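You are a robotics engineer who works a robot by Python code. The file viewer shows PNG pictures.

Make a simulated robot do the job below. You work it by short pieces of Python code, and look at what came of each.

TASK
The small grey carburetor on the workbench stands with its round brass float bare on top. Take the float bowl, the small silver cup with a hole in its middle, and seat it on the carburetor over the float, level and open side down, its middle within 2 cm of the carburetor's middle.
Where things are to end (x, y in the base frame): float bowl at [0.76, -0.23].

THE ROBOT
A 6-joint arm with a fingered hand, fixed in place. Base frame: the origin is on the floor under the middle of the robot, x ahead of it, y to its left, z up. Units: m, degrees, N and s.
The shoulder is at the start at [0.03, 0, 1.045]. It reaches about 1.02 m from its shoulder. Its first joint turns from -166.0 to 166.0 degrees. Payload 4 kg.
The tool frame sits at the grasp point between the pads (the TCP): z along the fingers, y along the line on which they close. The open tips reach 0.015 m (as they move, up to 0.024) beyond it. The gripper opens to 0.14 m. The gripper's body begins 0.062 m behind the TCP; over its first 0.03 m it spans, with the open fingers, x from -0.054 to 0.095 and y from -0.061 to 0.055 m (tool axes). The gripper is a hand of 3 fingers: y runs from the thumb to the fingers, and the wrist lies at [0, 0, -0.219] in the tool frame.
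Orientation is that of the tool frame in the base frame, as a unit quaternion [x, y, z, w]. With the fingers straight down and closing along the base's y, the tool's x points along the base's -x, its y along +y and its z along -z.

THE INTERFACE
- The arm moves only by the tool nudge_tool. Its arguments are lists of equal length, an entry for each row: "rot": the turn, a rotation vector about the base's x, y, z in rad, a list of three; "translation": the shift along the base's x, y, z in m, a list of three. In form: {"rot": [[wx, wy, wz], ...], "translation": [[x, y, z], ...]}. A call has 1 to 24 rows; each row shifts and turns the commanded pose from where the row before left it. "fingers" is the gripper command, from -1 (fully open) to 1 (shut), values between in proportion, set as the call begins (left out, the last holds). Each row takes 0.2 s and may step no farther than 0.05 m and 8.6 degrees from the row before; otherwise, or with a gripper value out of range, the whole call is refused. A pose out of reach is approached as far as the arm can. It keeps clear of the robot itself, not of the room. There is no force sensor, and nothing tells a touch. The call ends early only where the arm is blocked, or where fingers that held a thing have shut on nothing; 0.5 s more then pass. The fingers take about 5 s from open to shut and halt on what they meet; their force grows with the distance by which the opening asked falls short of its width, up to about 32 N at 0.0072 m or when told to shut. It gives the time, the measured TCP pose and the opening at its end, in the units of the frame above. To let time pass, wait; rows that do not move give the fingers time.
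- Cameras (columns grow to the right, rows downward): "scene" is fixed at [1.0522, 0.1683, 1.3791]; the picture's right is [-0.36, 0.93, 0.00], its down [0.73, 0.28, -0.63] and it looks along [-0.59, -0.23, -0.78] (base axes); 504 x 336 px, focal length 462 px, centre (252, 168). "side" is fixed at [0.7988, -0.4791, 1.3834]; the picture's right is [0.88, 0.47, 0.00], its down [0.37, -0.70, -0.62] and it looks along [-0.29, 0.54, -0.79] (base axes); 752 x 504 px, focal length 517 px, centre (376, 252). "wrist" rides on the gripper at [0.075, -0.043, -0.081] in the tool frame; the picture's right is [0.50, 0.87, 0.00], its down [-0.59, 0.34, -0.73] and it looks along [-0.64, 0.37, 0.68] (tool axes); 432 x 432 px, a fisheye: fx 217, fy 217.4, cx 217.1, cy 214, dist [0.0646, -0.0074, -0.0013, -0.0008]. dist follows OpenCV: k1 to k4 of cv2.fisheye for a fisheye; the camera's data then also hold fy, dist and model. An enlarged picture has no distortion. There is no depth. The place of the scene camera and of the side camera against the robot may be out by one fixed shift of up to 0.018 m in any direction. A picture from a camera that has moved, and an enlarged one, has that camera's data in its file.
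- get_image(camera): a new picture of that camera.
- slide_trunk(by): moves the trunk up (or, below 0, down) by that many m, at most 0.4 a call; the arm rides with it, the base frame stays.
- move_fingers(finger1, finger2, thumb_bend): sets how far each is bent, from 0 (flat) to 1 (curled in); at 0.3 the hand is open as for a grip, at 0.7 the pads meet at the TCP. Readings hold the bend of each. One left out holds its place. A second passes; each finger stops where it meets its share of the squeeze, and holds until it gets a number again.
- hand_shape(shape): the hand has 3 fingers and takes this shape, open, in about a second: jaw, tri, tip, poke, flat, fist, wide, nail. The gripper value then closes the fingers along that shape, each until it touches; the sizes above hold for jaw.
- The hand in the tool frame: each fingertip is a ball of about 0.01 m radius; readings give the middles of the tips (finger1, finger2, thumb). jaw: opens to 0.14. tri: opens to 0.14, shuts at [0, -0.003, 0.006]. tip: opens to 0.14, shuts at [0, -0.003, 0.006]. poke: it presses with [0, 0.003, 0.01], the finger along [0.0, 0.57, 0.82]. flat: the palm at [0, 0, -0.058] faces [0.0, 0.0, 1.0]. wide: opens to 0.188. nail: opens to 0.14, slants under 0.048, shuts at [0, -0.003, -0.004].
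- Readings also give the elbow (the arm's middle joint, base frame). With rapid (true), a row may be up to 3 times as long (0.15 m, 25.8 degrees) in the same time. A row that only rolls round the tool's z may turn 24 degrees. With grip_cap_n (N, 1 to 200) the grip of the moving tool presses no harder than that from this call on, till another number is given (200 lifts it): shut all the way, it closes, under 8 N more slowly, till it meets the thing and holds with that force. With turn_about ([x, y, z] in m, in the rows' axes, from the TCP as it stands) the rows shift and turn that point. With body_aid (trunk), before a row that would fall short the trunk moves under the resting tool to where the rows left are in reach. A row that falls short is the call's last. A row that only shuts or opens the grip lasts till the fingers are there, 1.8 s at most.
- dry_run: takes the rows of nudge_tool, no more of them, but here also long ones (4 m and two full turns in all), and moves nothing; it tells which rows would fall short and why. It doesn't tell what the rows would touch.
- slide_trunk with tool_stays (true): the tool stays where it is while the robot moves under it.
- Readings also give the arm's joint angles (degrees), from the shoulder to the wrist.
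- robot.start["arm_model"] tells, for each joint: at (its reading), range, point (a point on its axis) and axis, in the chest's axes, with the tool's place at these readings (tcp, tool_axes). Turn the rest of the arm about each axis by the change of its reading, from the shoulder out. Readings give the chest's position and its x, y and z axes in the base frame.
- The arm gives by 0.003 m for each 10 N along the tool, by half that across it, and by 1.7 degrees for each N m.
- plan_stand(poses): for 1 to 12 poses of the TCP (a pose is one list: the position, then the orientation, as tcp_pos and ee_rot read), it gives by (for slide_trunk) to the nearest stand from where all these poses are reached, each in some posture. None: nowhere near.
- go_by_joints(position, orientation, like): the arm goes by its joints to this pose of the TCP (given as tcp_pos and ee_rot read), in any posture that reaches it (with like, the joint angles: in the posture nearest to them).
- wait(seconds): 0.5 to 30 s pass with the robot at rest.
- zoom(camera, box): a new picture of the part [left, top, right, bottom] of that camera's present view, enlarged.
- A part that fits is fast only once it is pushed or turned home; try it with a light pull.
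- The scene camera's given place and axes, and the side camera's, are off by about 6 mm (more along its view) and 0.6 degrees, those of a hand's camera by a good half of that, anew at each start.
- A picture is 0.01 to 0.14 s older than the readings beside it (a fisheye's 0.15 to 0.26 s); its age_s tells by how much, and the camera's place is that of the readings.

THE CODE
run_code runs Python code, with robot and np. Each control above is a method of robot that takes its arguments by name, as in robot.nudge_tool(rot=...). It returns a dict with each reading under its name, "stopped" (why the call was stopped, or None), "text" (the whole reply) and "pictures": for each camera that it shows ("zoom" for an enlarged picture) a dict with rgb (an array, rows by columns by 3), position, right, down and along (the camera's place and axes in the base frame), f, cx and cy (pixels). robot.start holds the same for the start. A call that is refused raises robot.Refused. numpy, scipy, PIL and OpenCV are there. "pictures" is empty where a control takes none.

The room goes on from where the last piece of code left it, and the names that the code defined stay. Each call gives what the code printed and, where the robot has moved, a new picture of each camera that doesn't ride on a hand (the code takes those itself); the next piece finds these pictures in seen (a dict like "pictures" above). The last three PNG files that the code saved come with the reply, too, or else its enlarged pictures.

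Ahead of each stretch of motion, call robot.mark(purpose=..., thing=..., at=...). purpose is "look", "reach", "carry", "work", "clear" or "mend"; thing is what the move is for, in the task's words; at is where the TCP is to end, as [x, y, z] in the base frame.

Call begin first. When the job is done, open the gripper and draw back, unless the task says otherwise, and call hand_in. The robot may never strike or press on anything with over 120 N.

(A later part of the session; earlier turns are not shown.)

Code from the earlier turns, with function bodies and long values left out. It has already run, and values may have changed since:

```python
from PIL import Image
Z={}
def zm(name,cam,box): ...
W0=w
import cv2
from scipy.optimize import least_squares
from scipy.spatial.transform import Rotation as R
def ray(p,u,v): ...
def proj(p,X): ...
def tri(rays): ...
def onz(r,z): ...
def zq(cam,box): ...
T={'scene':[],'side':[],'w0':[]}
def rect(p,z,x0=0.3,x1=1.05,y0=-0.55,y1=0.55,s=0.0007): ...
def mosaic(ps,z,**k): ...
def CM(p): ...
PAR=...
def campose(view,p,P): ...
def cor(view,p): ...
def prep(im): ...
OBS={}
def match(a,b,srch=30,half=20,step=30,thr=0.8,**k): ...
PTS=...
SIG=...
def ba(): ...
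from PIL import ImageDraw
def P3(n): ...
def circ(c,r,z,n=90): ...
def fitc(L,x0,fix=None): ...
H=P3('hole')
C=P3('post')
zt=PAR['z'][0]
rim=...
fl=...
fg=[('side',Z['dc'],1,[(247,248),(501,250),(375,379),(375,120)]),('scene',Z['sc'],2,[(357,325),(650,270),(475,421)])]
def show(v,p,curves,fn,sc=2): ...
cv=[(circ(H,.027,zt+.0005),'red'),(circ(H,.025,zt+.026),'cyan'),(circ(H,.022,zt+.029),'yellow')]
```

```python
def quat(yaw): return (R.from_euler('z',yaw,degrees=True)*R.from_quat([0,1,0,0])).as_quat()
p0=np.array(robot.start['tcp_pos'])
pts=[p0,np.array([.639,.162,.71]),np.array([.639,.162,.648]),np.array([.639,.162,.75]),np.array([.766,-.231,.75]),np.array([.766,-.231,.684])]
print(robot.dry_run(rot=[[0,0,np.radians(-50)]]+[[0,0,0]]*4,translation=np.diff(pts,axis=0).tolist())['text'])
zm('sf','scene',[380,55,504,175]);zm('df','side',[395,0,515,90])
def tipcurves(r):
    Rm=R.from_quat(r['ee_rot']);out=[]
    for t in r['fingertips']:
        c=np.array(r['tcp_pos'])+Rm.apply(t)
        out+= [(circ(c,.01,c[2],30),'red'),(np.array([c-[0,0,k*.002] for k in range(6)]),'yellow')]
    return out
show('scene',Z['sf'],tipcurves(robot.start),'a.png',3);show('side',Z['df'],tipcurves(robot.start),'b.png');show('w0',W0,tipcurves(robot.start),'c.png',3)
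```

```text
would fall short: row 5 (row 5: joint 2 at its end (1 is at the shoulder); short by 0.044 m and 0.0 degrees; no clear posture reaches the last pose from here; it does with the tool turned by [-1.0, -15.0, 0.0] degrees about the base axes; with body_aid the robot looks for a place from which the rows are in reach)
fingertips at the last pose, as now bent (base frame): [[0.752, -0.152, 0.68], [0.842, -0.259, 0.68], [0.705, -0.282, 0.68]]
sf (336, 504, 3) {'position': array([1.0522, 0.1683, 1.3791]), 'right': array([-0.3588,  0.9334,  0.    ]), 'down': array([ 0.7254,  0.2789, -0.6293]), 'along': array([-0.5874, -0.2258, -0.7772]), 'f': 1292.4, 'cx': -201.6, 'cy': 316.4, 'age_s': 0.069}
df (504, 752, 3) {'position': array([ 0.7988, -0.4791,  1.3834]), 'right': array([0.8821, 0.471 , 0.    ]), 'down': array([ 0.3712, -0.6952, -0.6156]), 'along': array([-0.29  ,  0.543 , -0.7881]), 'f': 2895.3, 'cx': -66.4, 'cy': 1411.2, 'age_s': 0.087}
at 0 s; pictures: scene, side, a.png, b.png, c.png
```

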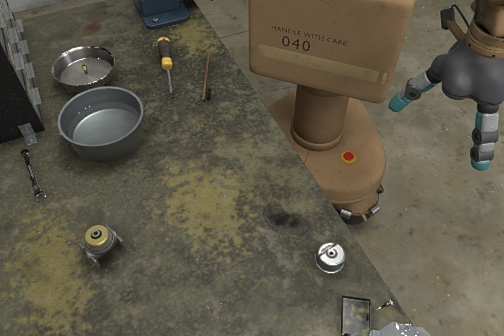

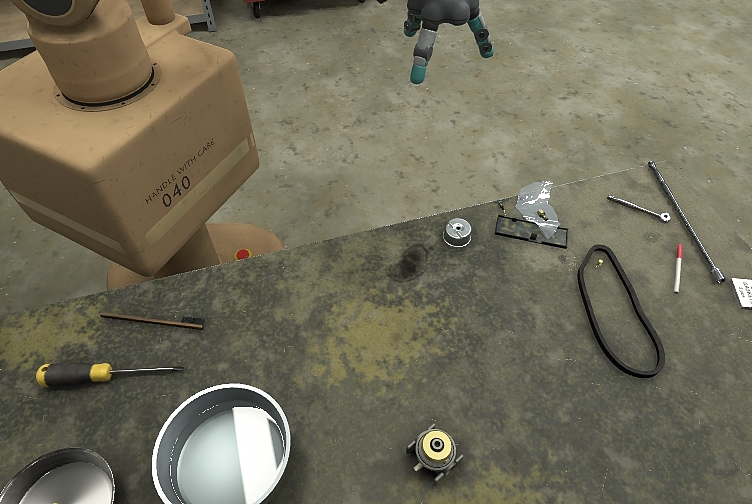

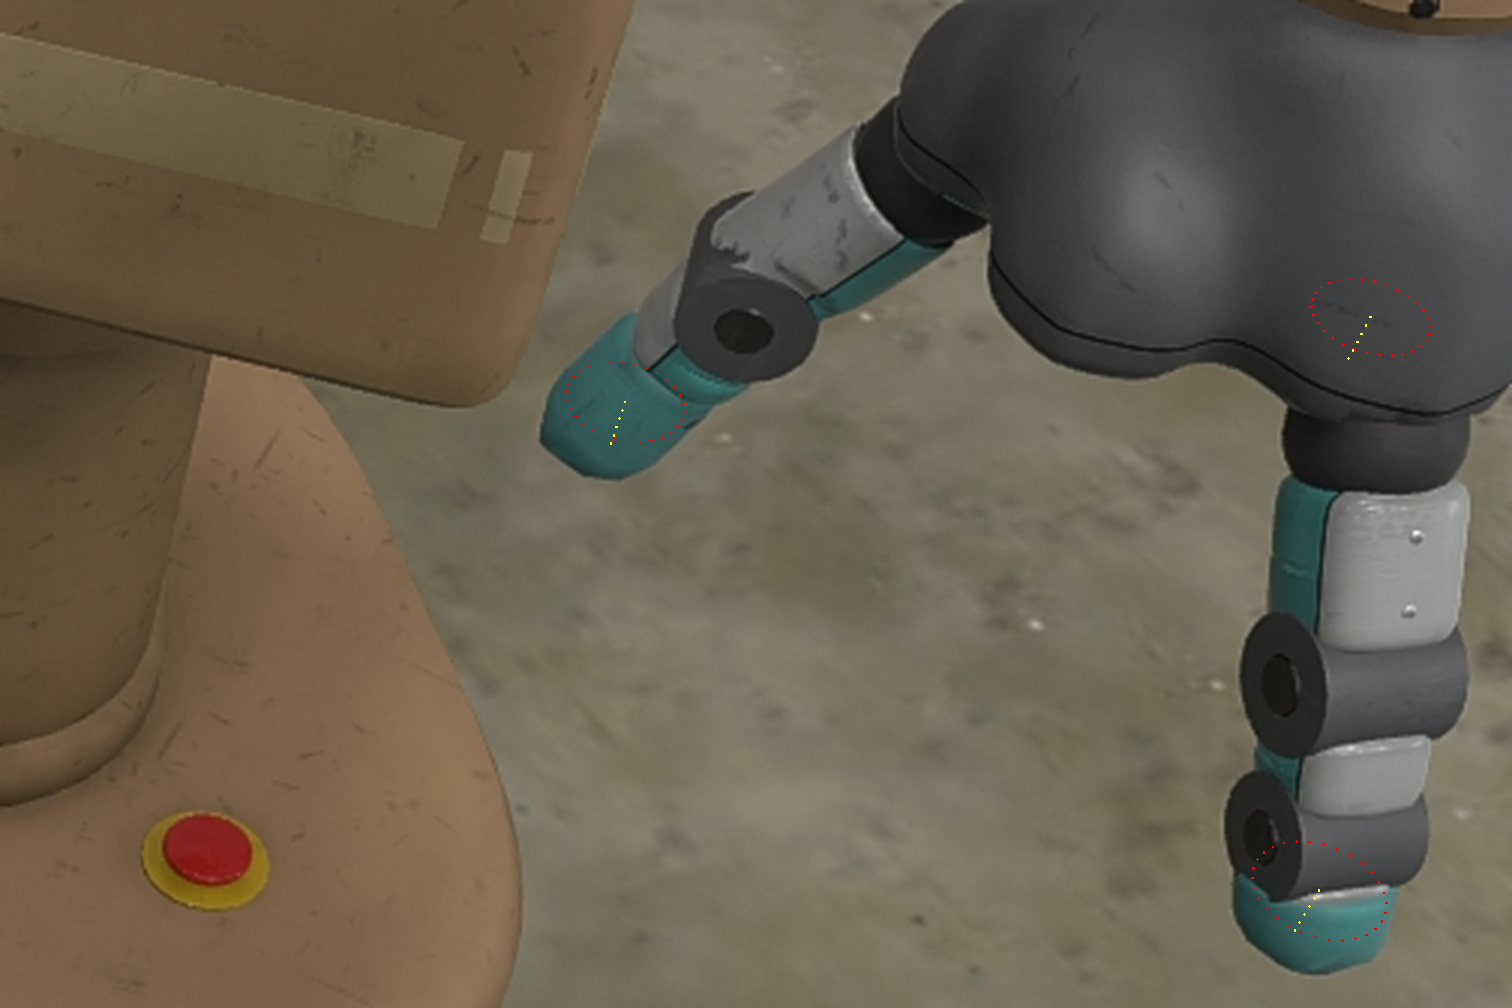

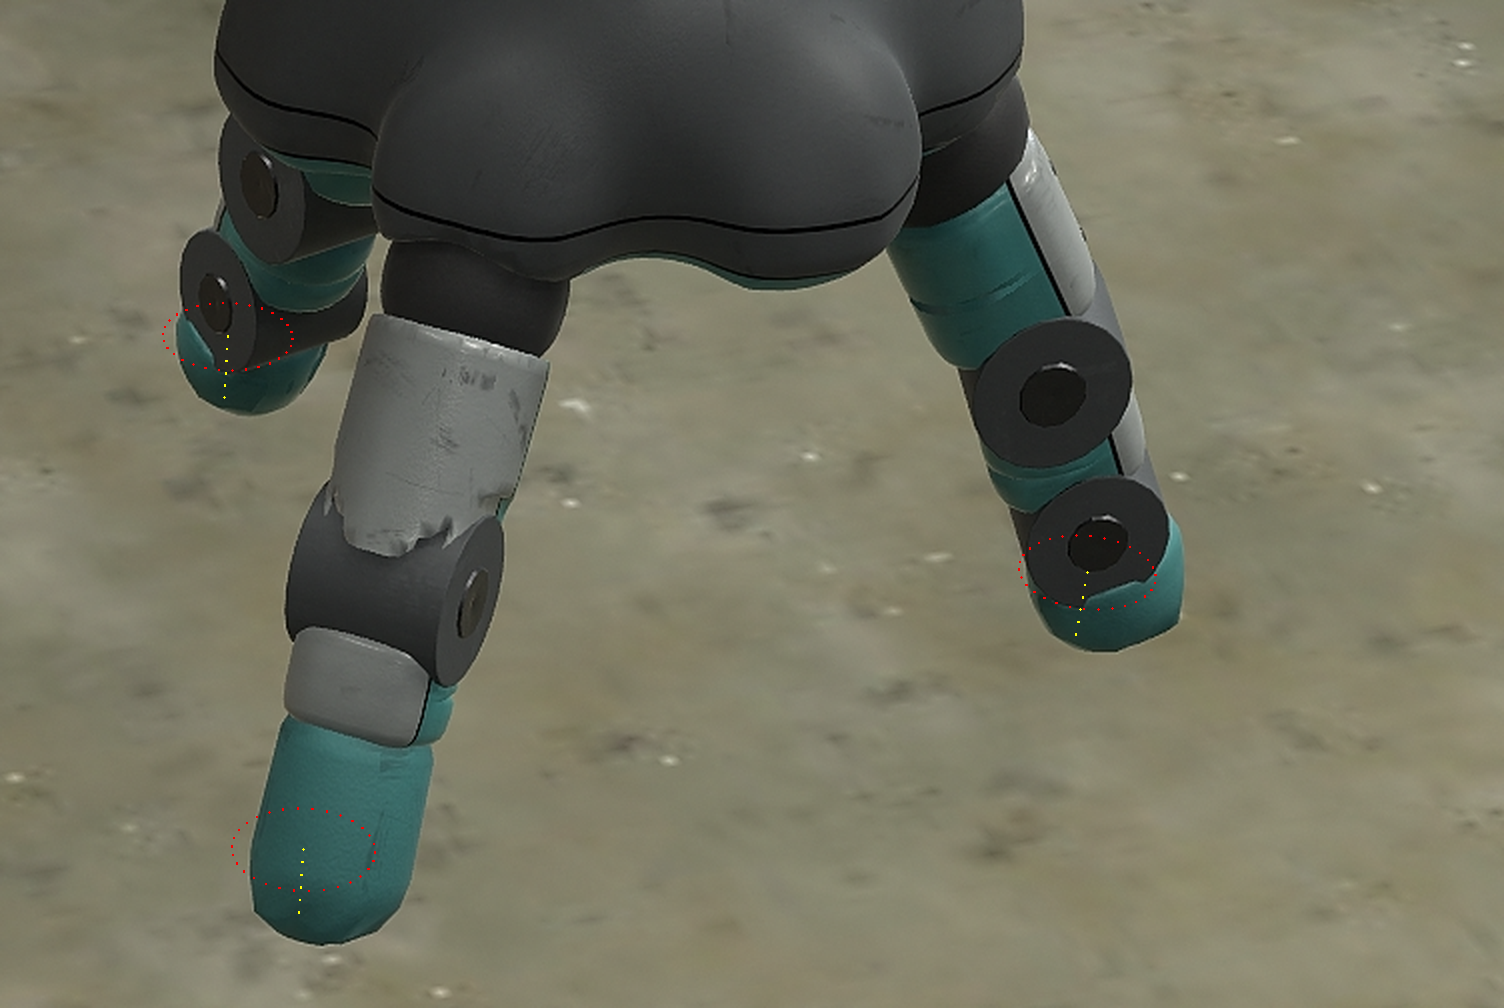

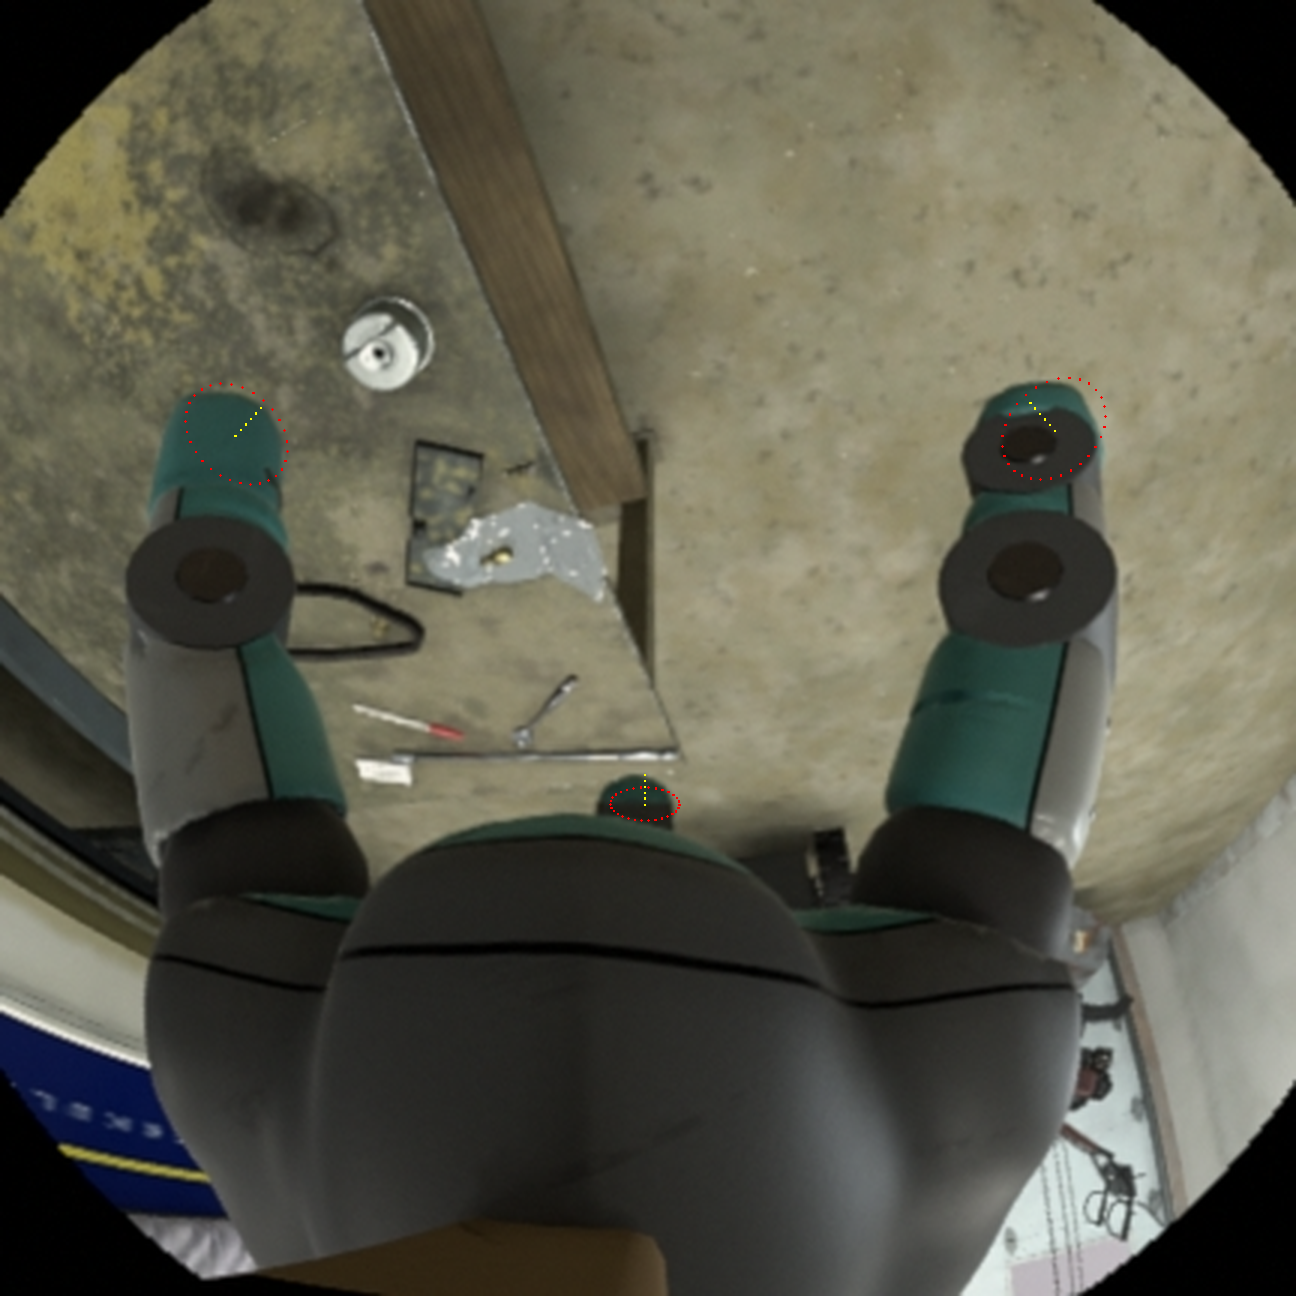

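```python
S=robot.start['pictures']
print('chest corner',tri([ray(cor('scene',S['scene']),251,72),ray(cor('side',S['side']),150,277)]))
print('chest corner',tri([ray(cor('scene',S['scene']),386,101),ray(cor('side',S['side']),258,168)]))
def ori(yaw,tilt,az=-17.4):
    a=np.radians(az); ax=np.array([np.sin(a),-np.cos(a),0])
    return R.from_rotvec(ax*np.radians(tilt))*R.from_quat(quat(yaw))
for t in (0,2,3,4,6):
    q=ori(-50,t).as_quat().tolist()
    print(t,ori(-50,t).apply([0,0,1]),robot.plan_stand(poses=[[.639,.162,.645]+q,[.766,-.231,.75]+q,[.766,-.231,.678]+q])['text'])
```

```text
chest corner (array([ 0.1661, -0.1722,  0.5868]), [array([ 0.0002, -0.0001, -0.0002]), array([-0.0002,  0.0001,  0.0002])])
chest corner (array([0.1515, 0.1773, 0.5786]), [array([-0.0046,  0.002 ,  0.0052]), array([ 0.0046, -0.002 , -0.0052])])
0 [ 0.  0. -1.] by: None
2 [ 0.0333 -0.0104 -0.9994] by: None
3 [ 0.0499 -0.0157 -0.9986] by: None
4 [ 0.0666 -0.0209 -0.9976] by: None
6 [ 0.0997 -0.0313 -0.9945] by: None
at 0 s; pictures: scene, side
```

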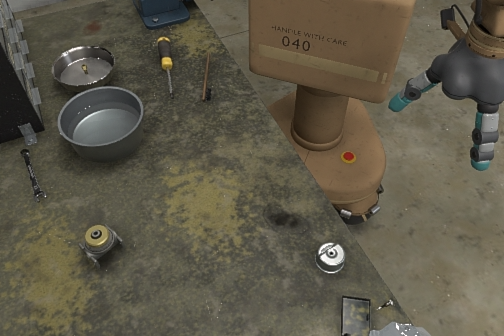

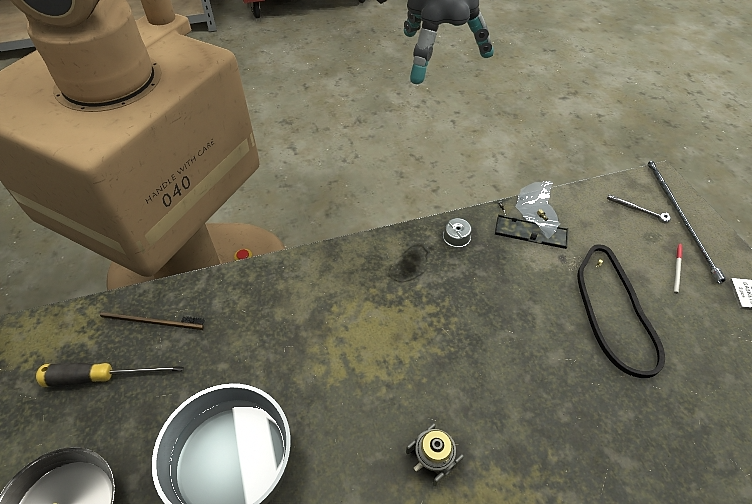

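```python
R0=R.from_quat([0,1,0,0])
for dz in (0,0.04):
  for t in (0,2,3,4,6,8,10,12):
    rv=(ori(-50,t)*R0.inv()).as_rotvec()
    pts=[p0]+[np.array(p)+[0,0,dz] for p in([.639,.162,.71],[.639,.162,.645],[.639,.162,.75],[.766,-.231,.75],[.766,-.231,.675])]
    print(dz,t,robot.dry_run(rot=[rv.tolist()]+[[0,0,0]]*4,translation=np.diff(pts,axis=0).tolist())['text'].split('\n')[0][:170])
zt=PAR['z'][0]
E=[onz(ray(cor('side',S['side']),u,v),zt) for u,v in((0,315),(200,269),(400,223),(640,166))];print(np.array(E),[e[0]-e[1] for e in E])
show('side',S['side'],[(np.array([[.166,-.172,z] for z in np.arange(.54,.9,.01)]),'red'),(np.array(E),'cyan')],'a.png')
```

```text
0 0 would fall short: row 5 (row 5: joint 2 at its end (1 is at the shoulder); short by 0.051 m and 0.0 degrees; no clear posture reaches the last pose from here; it does wit
0 2 would fall short: row 5 (row 5: joint 2 at its end (1 is at the shoulder); short by 0.037 m and 0.0 degrees; no clear posture reaches the last pose from here; it does wit
0 3 would fall short: row 5 (row 5: joint 2 at its end (1 is at the shoulder); short by 0.031 m and 0.0 degrees; no clear posture reaches the last pose from here; it does wit
0 4 would fall short: row 5 (row 5: joint 2 at its end (1 is at the shoulder); short by 0.024 m and 0.0 degrees; no clear posture reaches the last pose from here; it does wit
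0 6 would fall short: row 5 (row 5: joint 2 at its end (1 is at the shoulder); short by 0.012 m and 0.0 degrees; no clear posture reaches the last pose from here; it does wit
0 8 every row is in reach
0 10 every row is in reach
0 12 every row is in reach
0.04 0 would fall short: row 5 (row 5: joint 2 at its end (1 is at the shoulder); short by 0.013 m and 0.0 degrees; no clear posture reaches the last pose from here; it does wit
0.04 2 every row is in reach
0.04 3 every row is in reach
0.04 4 every row is in reach
0.04 6 every row is in reach
0.04 8 every row is in reach
0.04 10 every row is in reach
0.04 12 every row is in reach
[[ 0.0259 -0.3637  0.621 ]
 [ 0.26   -0.1288  0.621 ]
 [ 0.5289  0.1409  0.621 ]
 [ 0.9086  0.5286  0.621 ]] [np.float64(0.3895582370203826), np.float64(0.3888286007550602), np.float64(0.387990363830952), np.float64(0.37994339513314157)]
at 0 s; pictures: scene, side, a.png
```

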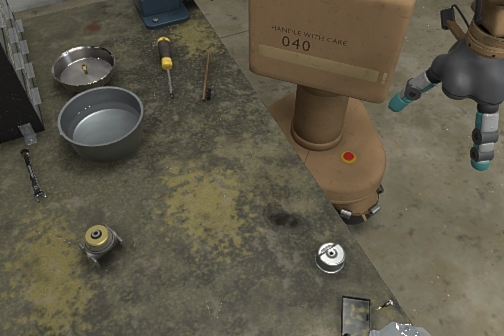

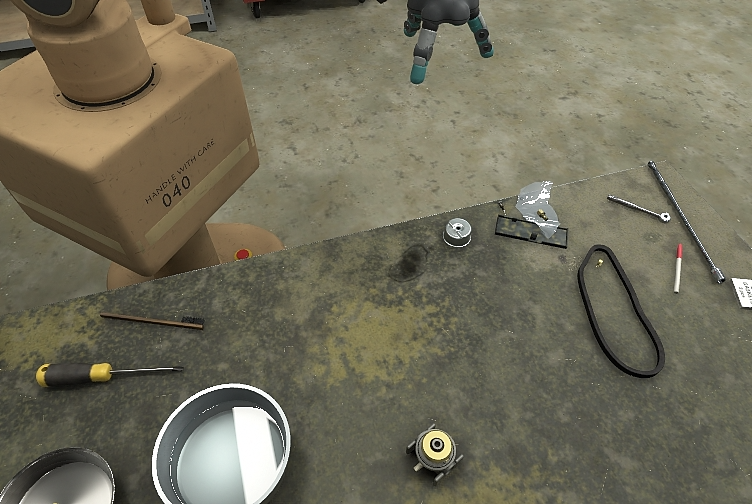

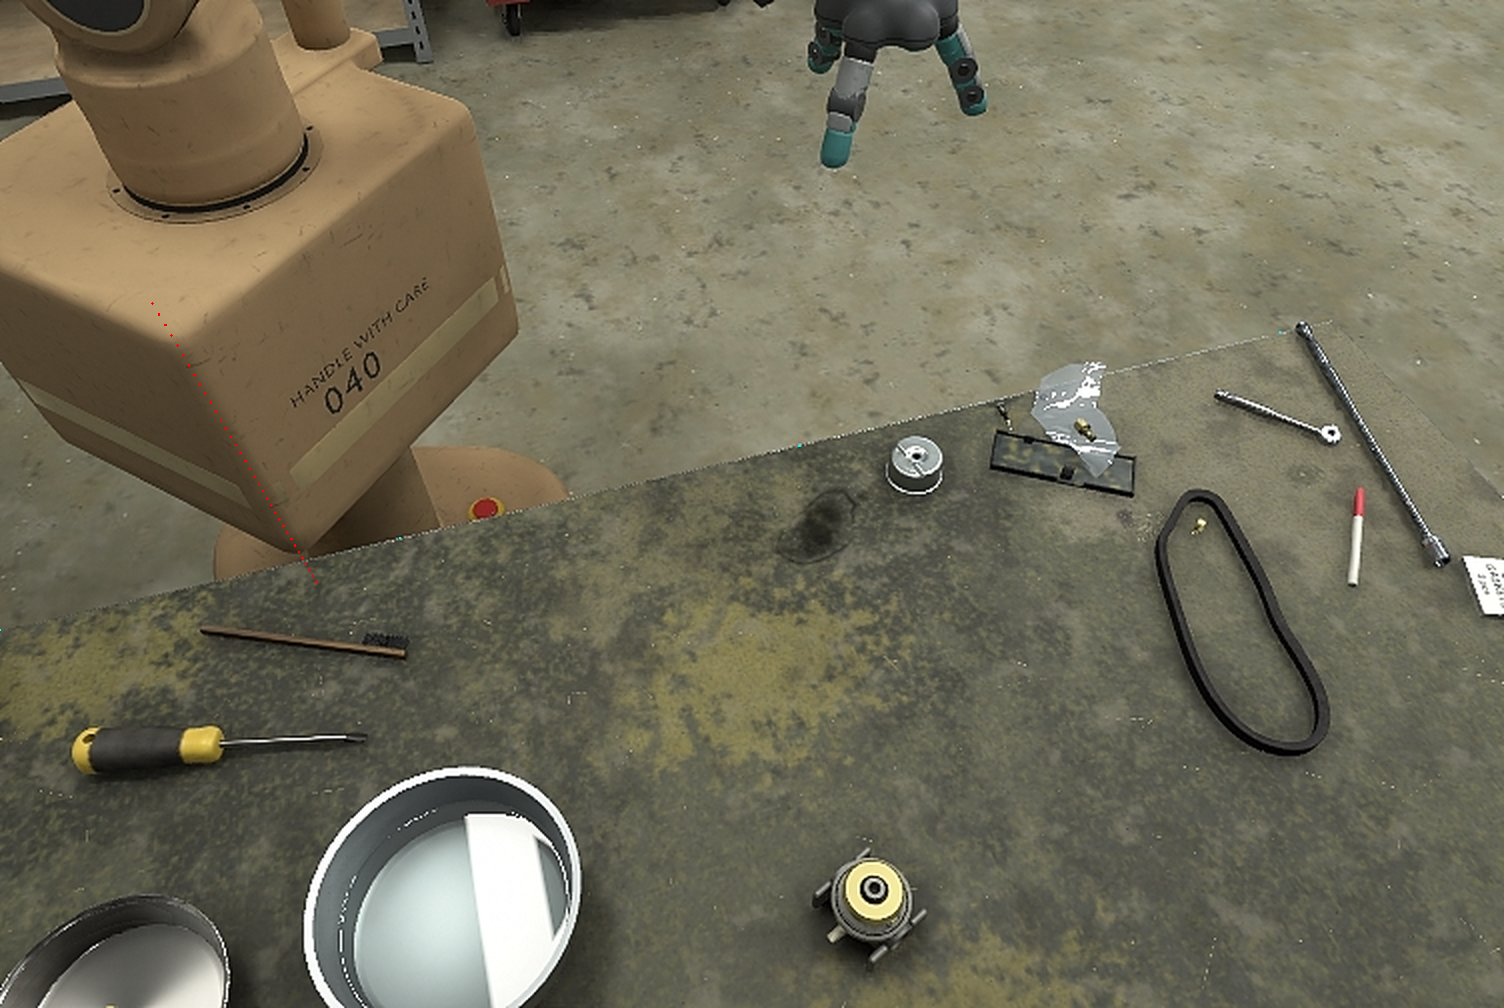

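```python
RG=ori(-50,3)
def ease(n):
    t=np.linspace(0,1,n+1);return t*t*(3-2*t)
def move(d,rv=(0,0,0),n=8,**k):
    ds=np.diff(ease(n))
    r=robot.nudge_tool(rot=np.outer(ds,rv).tolist(),translation=np.outer(ds,d).tolist(),**k);print(r['text']);return r
tgt=np.array([.634,.161,.705])
robot.mark(purpose='reach',thing='float bowl',at=[.637,.160,.649])
r=robot.slide_trunk(by=-0.04);print(r['text'])
r1=move(tgt-np.array(r['tcp_pos']),(RG*R0.inv()).as_rotvec(),n=11,fingers=-0.14)
W1=robot.get_image(camera='wrist')['pictures']['wrist']
show('w1',W1,tipcurves(r1)+[(circ(H,.0265,zt+.0009),'cyan')],'a.png',3)
```

```text
time_s: 1.1
tcp_pos: [0.5165, 0.2742, 0.8766]
ee_rot: [0.0, 1.0, 0.0, 0.0]
finger_gap: 0.1399
shape: jaw
bend: [0.3, 0.3, 0.3]
fingertips: [[0.07, 0.0398, 0.0064], [-0.0706, 0.0403, 0.0065], [0.0001, -0.0801, 0.0055]]
joint angles: [-29.3, 33.3, 0.0, 129.7, 0.0, 90.1, -60.7]
elbow: [0.2044, 0.0963, 1.313]
trunk travel left (down, up): [-0.005, 0.585]
chest position: [0.0, -0.0006, 1.0052]
chest axes: [[1.0, 0.0, -0.0002], [0.0, 1.0, -0.0002], [0.0002, 0.0002, 1.0]]
time_s: 3.8
tcp_pos: [0.6337, 0.1599, 0.7049]
ee_rot: [0.424, 0.905, 0.004, 0.021]
finger_gap: 0.0787
shape: jaw
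bend: [0.47, 0.47, 0.48]
fingertips: [[0.0425, 0.0254, 0.0058], [-0.0429, 0.0247, 0.0065], [-0.0001, -0.0506, 0.006]]
joint angles: [-15.3, 59.4, 0.0, 142.8, -1.3, 87.7, -24.5]
elbow: [0.3324, 0.0836, 1.1912]
joints allow a turn about the tool's z of: [190.0, -140.0]
trunk travel left (down, up): [-0.005, 0.585]
chest position: [0.0, -0.0006, 1.0052]
chest axes: [[1.0, 0.0, -0.0002], [0.0, 1.0, -0.0002], [0.0002, 0.0002, 1.0]]
at 4 s; pictures: scene, side, a.png
```

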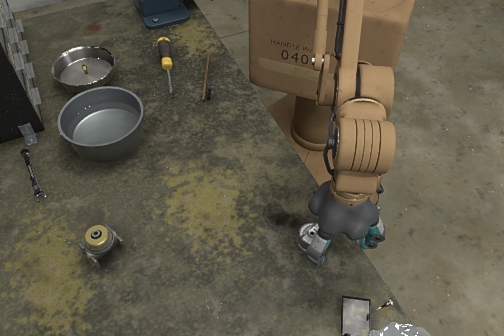

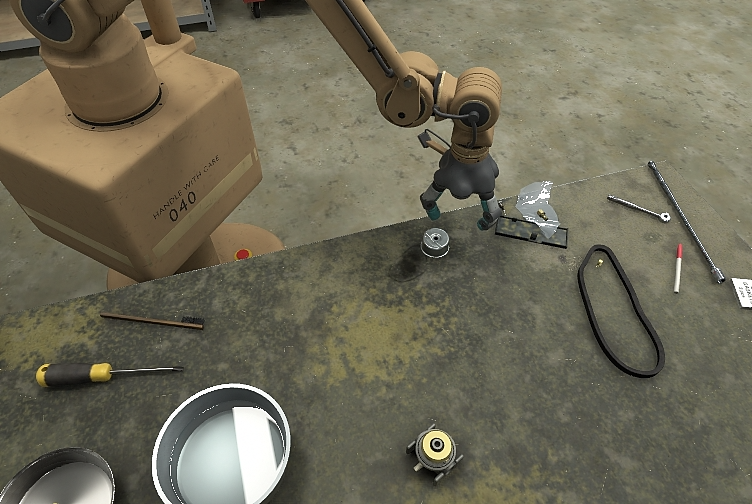

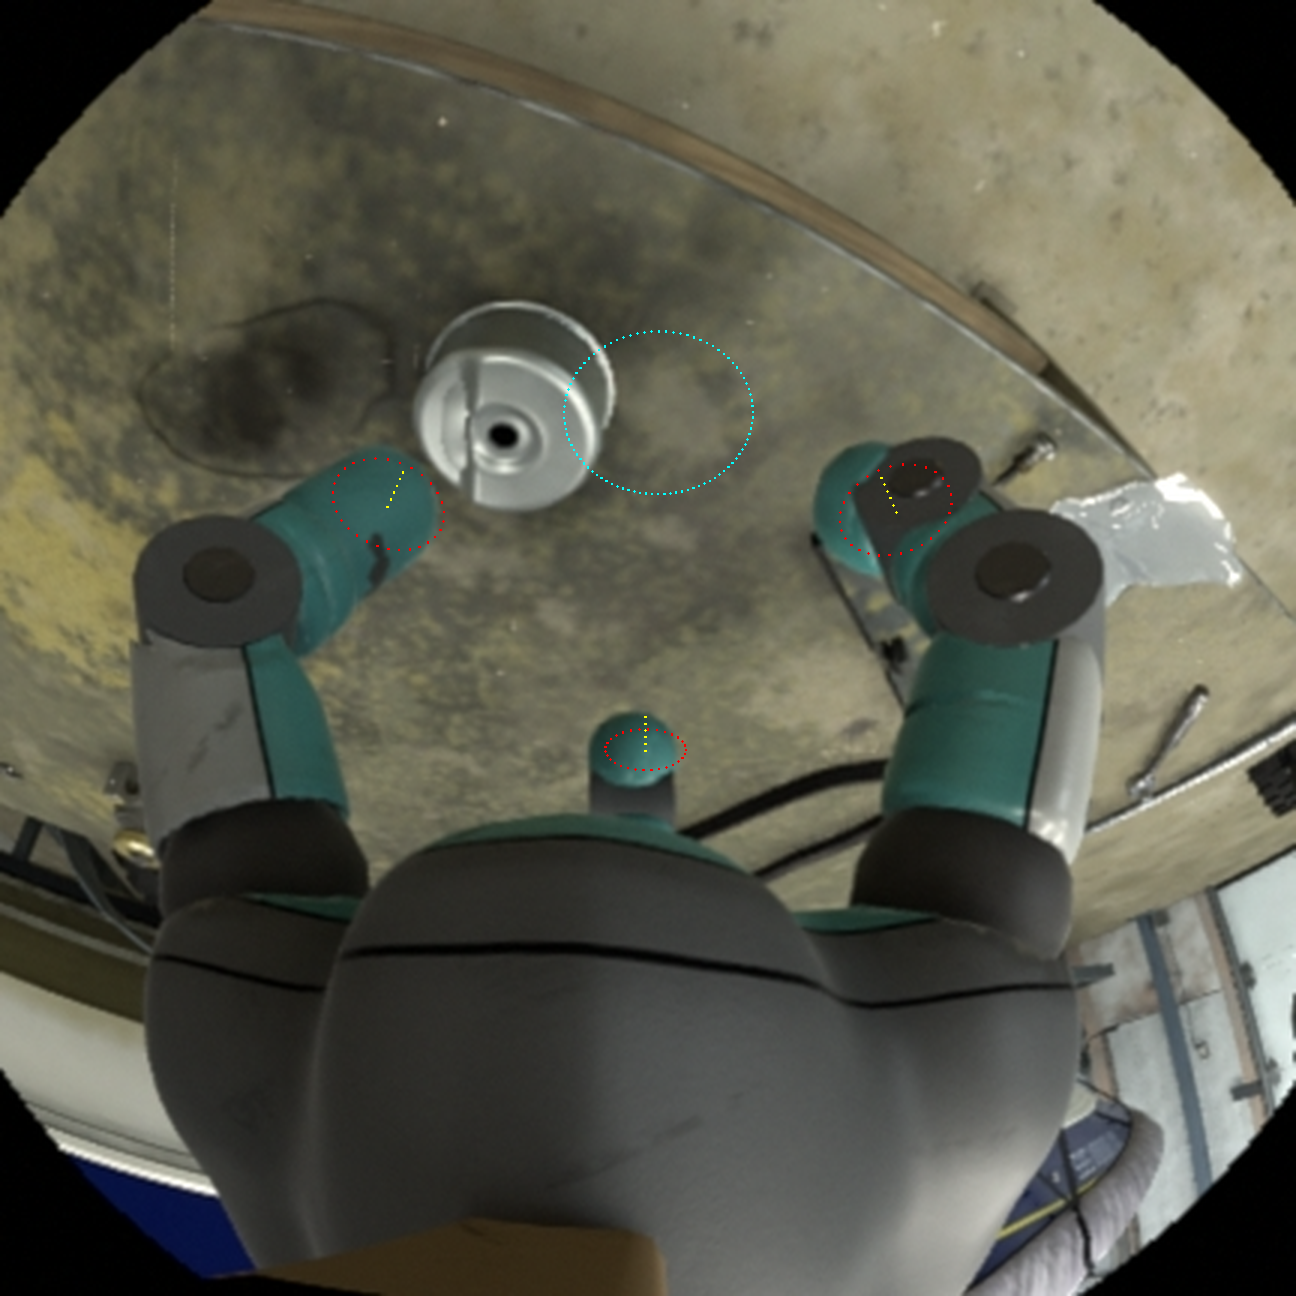

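```python
T['w1']=[zq('wrist',b) for b in([20,30,140,150],[100,20,220,140],[180,60,300,180],[120,150,220,250],[200,150,300,250])]
PAR['w1']=np.zeros(6)
match('w1','side',step=15,srch=16,half=16);match('w1','w0',step=15,srch=16,half=16);ba()
zm('sb2','scene',[283,209,339,265]);zm('db2','side',[407,215,463,271]);zm('wb2','wrist',[127,92,217,182])
show('scene',Z['sb2'],[],'a.png');show('side',Z['db2'],[],'b.png',1);show('w1',Z['wb2'],[],'c.png')
def camtool(r,w):
    Rm=R.from_quat(r['ee_rot']);return Rm.inv().apply(w['position']-np.array(r['tcp_pos'])),Rm.inv().as_matrix()@CM(w)
print(camtool(robot.start,W0),camtool(r1,W1))
```

```text
w1 side 346
w1 w0 296
z [0.6205] +- [0.0028]
shift [-0.0032  0.003  -0.0002] +- [0.0033 0.0033 0.0041]
scene [-0.0027 -0.0005 -0.0017 -0.0088  0.0027  0.0048] +- [0.003  0.0029 0.0039 0.0002 0.002  0.0025]
side [-0.0001 -0.0025  0.0083  0.0018  0.0043  0.0008] +- [0.003  0.0029 0.0039 0.0002 0.0019 0.0025]
mount [ 0.0034 -0.0015 -0.0048 -0.0015 -0.0006 -0.0045] +- [0.0009 0.0019 0.0019 0.0012 0.0025 0.0023]
w0 [-0.0002 -0.0002 -0.0003 -0.0002  0.0001 -0.0047] +- [0.0005 0.0005 0.0005 0.0012 0.0012 0.0012]
w1 [ 0.0002  0.0002  0.0003 -0.0008 -0.0002  0.0051] +- [0.0005 0.0005 0.0005 0.0012 0.0012 0.0012]
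('scene', 'side') median err mm 0.051738504485772295
('w0', 'side') median err mm 0.09296715541912491
('w0', 'scene') median err mm 0.09049464435956185
('w1', 'side') median err mm 0.10193074406928529
('w1', 'w0') median err mm 0.10356748221892496
hole (array([0.6345, 0.162 , 0.6444]), [array([-0., -0.,  0.]), array([0.0001, 0.    , 0.    ]), array([-0.0001, -0.    , -0.    ])])
post (array([ 0.7615, -0.2329,  0.6783]), [array([-0.0001,  0.    ,  0.    ]), array([ 0.0001, -0.    , -0.    ])])
sb2 (336, 504, 3) {'position': array([1.0522, 0.1683, 1.3791]), 'right': array([-0.3588,  0.9334,  0.    ]), 'down': array([ 0.7254,  0.2789, -0.6293]), 'along': array([-0.5874, -0.2258, -0.7772]), 'f': 2769.5, 'cx': -102.0, 'cy': -246.0, 'age_s': 0.037}
db2 (504, 752, 3) {'position': array([ 0.7988, -0.4791,  1.3834]), 'right': array([0.8821, 0.471 , 0.    ]), 'down': array([ 0.3712, -0.6952, -0.6156]), 'along': array([-0.29  ,  0.543 , -0.7881]), 'f': 4653.2, 'cx': -155.0, 'cy': 333.0, 'age_s': 0.056}
wb2 (432, 432, 3) {'position': array([0.5498, 0.1922, 0.7826]), 'right': array([0.346 , 0.9382, 0.0061]), 'down': array([ 0.603 , -0.2272,  0.7648]), 'along': array([ 0.7188, -0.2609, -0.6443]), 'f': 863.7, 'cx': 423.2, 'cy': 559.8, 'age_s': 0.221}
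(array([ 0.0749, -0.0414, -0.0837]), array([[ 0.5002, -0.5891, -0.6347],
       [ 0.8659,  0.3386,  0.3682],
       [-0.002 , -0.7338,  0.6794]])) (array([ 0.0758, -0.0418, -0.0814]), array([[ 0.4993, -0.5865, -0.6377],
       [ 0.8664,  0.3367,  0.3688],
       [-0.0016, -0.7366,  0.6763]]))
at 4 s; pictures: a.png, b.png, c.png
```

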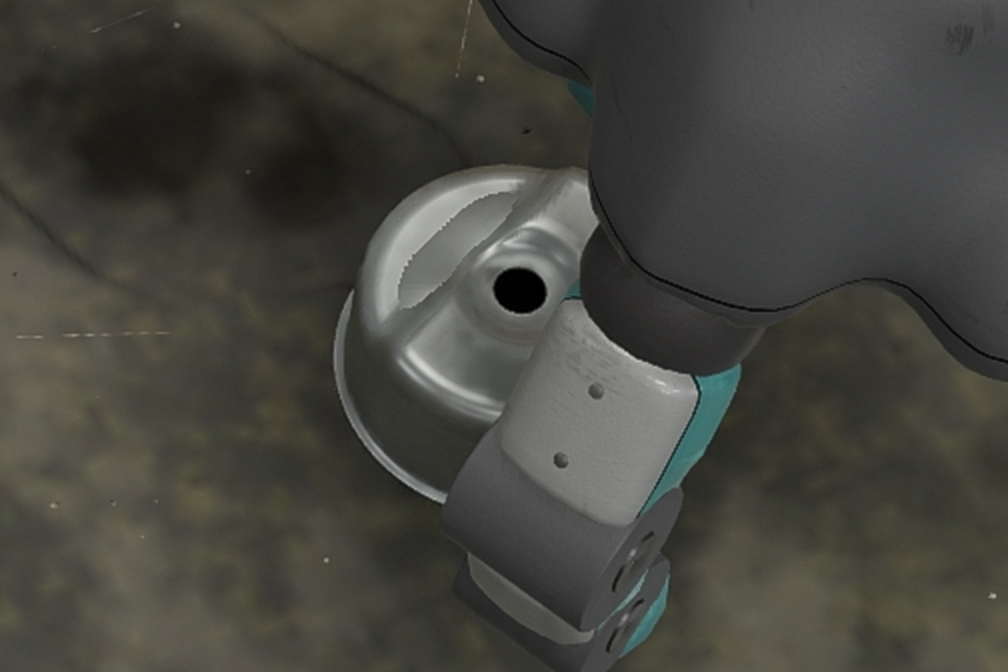

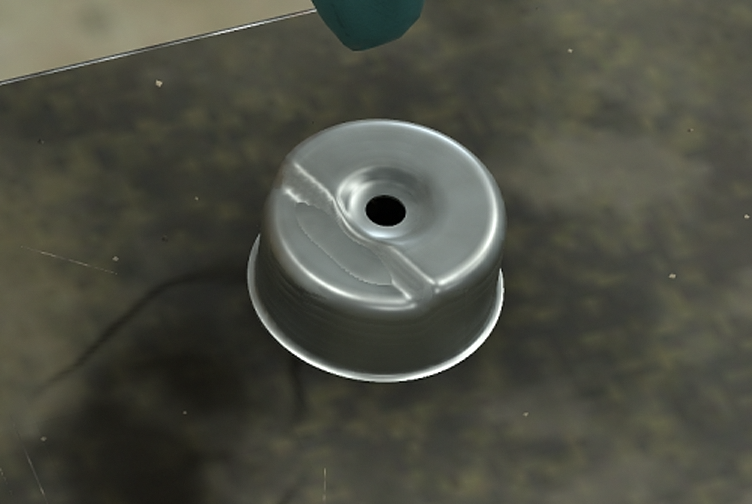

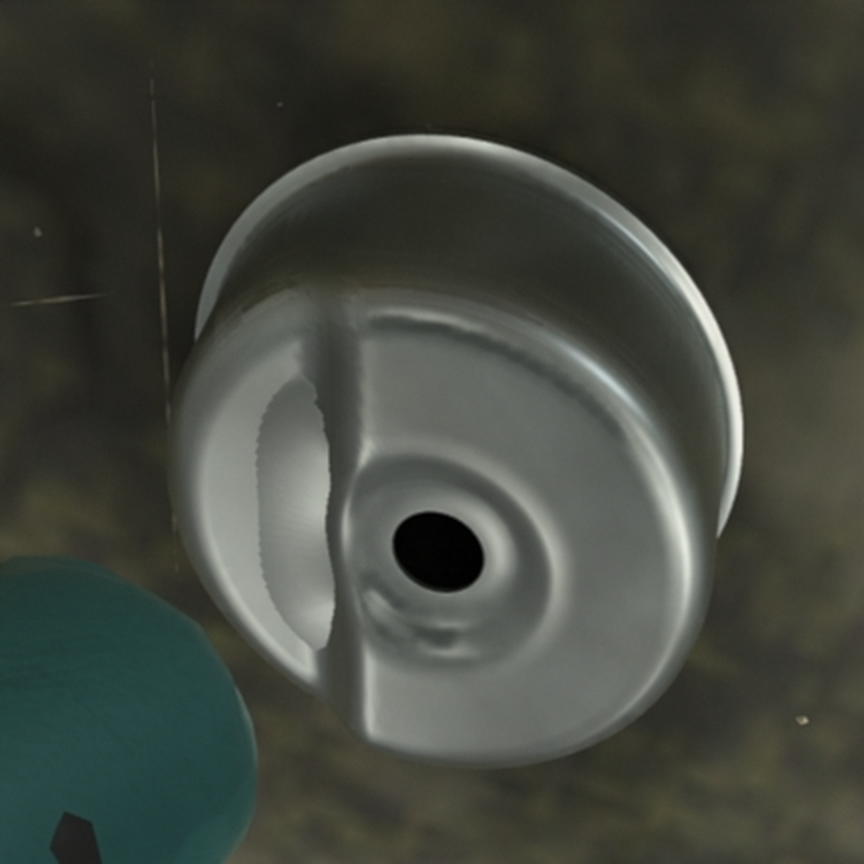

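```python
PTS['hole2']=[('scene',Z['sb2'],260.2,145.4),('side',Z['db2'],386.2,211.3),('w1',Z['wb2'],219.5,276.1)]
for k in('w0','w1','w2','w3','w4','w5','w6','w7'): SIG[k]=np.r_[[.0008]*3,np.radians([.2,.2,.3])]
ba()
def sph(v,p,c,rad,n=40):
    o=cor(v,p)['position'];d=c-o;d/=np.linalg.norm(d);a=np.cross(d,[0,0,1]);a/=np.linalg.norm(a);b=np.cross(d,a)
    t=np.linspace(0,2*np.pi,n,endpoint=False);return np.vstack([c+rad*(np.outer(np.cos(t),a)+np.outer(np.sin(t),b)),c])
def tips(r): return np.array(r['tcp_pos'])+R.from_quat(r['ee_rot']).apply(r['fingertips'])
def tc(v,p,r): return [(sph(v,p,c,.01),'red') for c in tips(r)]
zm('df2','side',[410,170,520,245]);zm('sf2','scene',[290,205,395,275]);zm('wf2','wrist',[95,70,335,310])
show('side',Z['df2'],tc('side',Z['df2'],r1),'a.png');show('scene',Z['sf2'],tc('scene',Z['sf2'],r1),'b.png',3);show('w1',Z['wf2'],tc('w1',Z['wf2'],r1),'c.png',3)
```

```text
z [0.6213] +- [0.003]
shift [-0.0036  0.0035 -0.001 ] +- [0.0035 0.0035 0.0042]
scene [-0.0029 -0.0009 -0.0005 -0.0088  0.0022  0.0042] +- [0.0031 0.0029 0.0041 0.0002 0.0022 0.0027]
side [ 0.0007 -0.0027  0.0093  0.0018  0.0038  0.0002] +- [0.0031 0.0029 0.0041 0.0002 0.0022 0.0027]
mount [ 0.0026 -0.0013 -0.0046 -0.0012 -0.0005 -0.0037] +- [0.0012 0.0019 0.0022 0.0022 0.003  0.0028]
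w0 [-0.0004 -0.0004 -0.0006 -0.0007 -0.0004 -0.0034] +- [0.0007 0.0008 0.0007 0.0022 0.0022 0.0032]
w1 [ 0.0004  0.0004  0.0006 -0.0015 -0.0003  0.0064] +- [0.0007 0.0008 0.0007 0.0022 0.0022 0.0032]
('scene', 'side') median err mm 0.051599922128372666
('w0', 'side') median err mm 0.09292433671150542
('w0', 'scene') median err mm 0.09027254327866605
('w1', 'side') median err mm 0.10115940719741211
('w1', 'w0') median err mm 0.10194094134549495
hole (array([0.6344, 0.1615, 0.6452]), [array([-0., -0.,  0.]), array([0.0001, 0.    , 0.    ]), array([-0.0001, -0.    , -0.    ])])
post (array([ 0.7614, -0.2321,  0.6789]), [array([-0.0001,  0.    ,  0.    ]), array([ 0.0001, -0.    , -0.    ])])
hole2 (array([0.6107, 0.1238, 0.6444]), [array([-0.0028, -0.0053,  0.0021]), array([-0.0035, -0.0029, -0.0014]), array([ 0.0063,  0.0082, -0.0006])])
df2 (504, 752, 3) {'position': array([ 0.7988, -0.4791,  1.3834]), 'right': array([0.8821, 0.471 , 0.    ]), 'down': array([ 0.3712, -0.6952, -0.6156]), 'along': array([-0.29  ,  0.543 , -0.7881]), 'f': 3474.4, 'cx': -222.1, 'cy': 551.0, 'age_s': 0.056}
sf2 (336, 504, 3) {'position': array([1.0522, 0.1683, 1.3791]), 'right': array([-0.3588,  0.9334,  0.    ]), 'down': array([ 0.7254,  0.2789, -0.6293]), 'along': array([-0.5874, -0.2258, -0.7772]), 'f': 2215.6, 'cx': -182.4, 'cy': -177.6, 'age_s': 0.037}
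wf2 (432, 432, 3) {'position': array([0.5498, 0.1922, 0.7826]), 'right': array([0.346 , 0.9382, 0.0061]), 'down': array([ 0.603 , -0.2272,  0.7648]), 'along': array([ 0.7188, -0.2609, -0.6443]), 'f': 308.5, 'cx': 220.4, 'cy': 266.3, 'age_s': 0.221}
at 4 s; pictures: a.png, b.png, c.png
```

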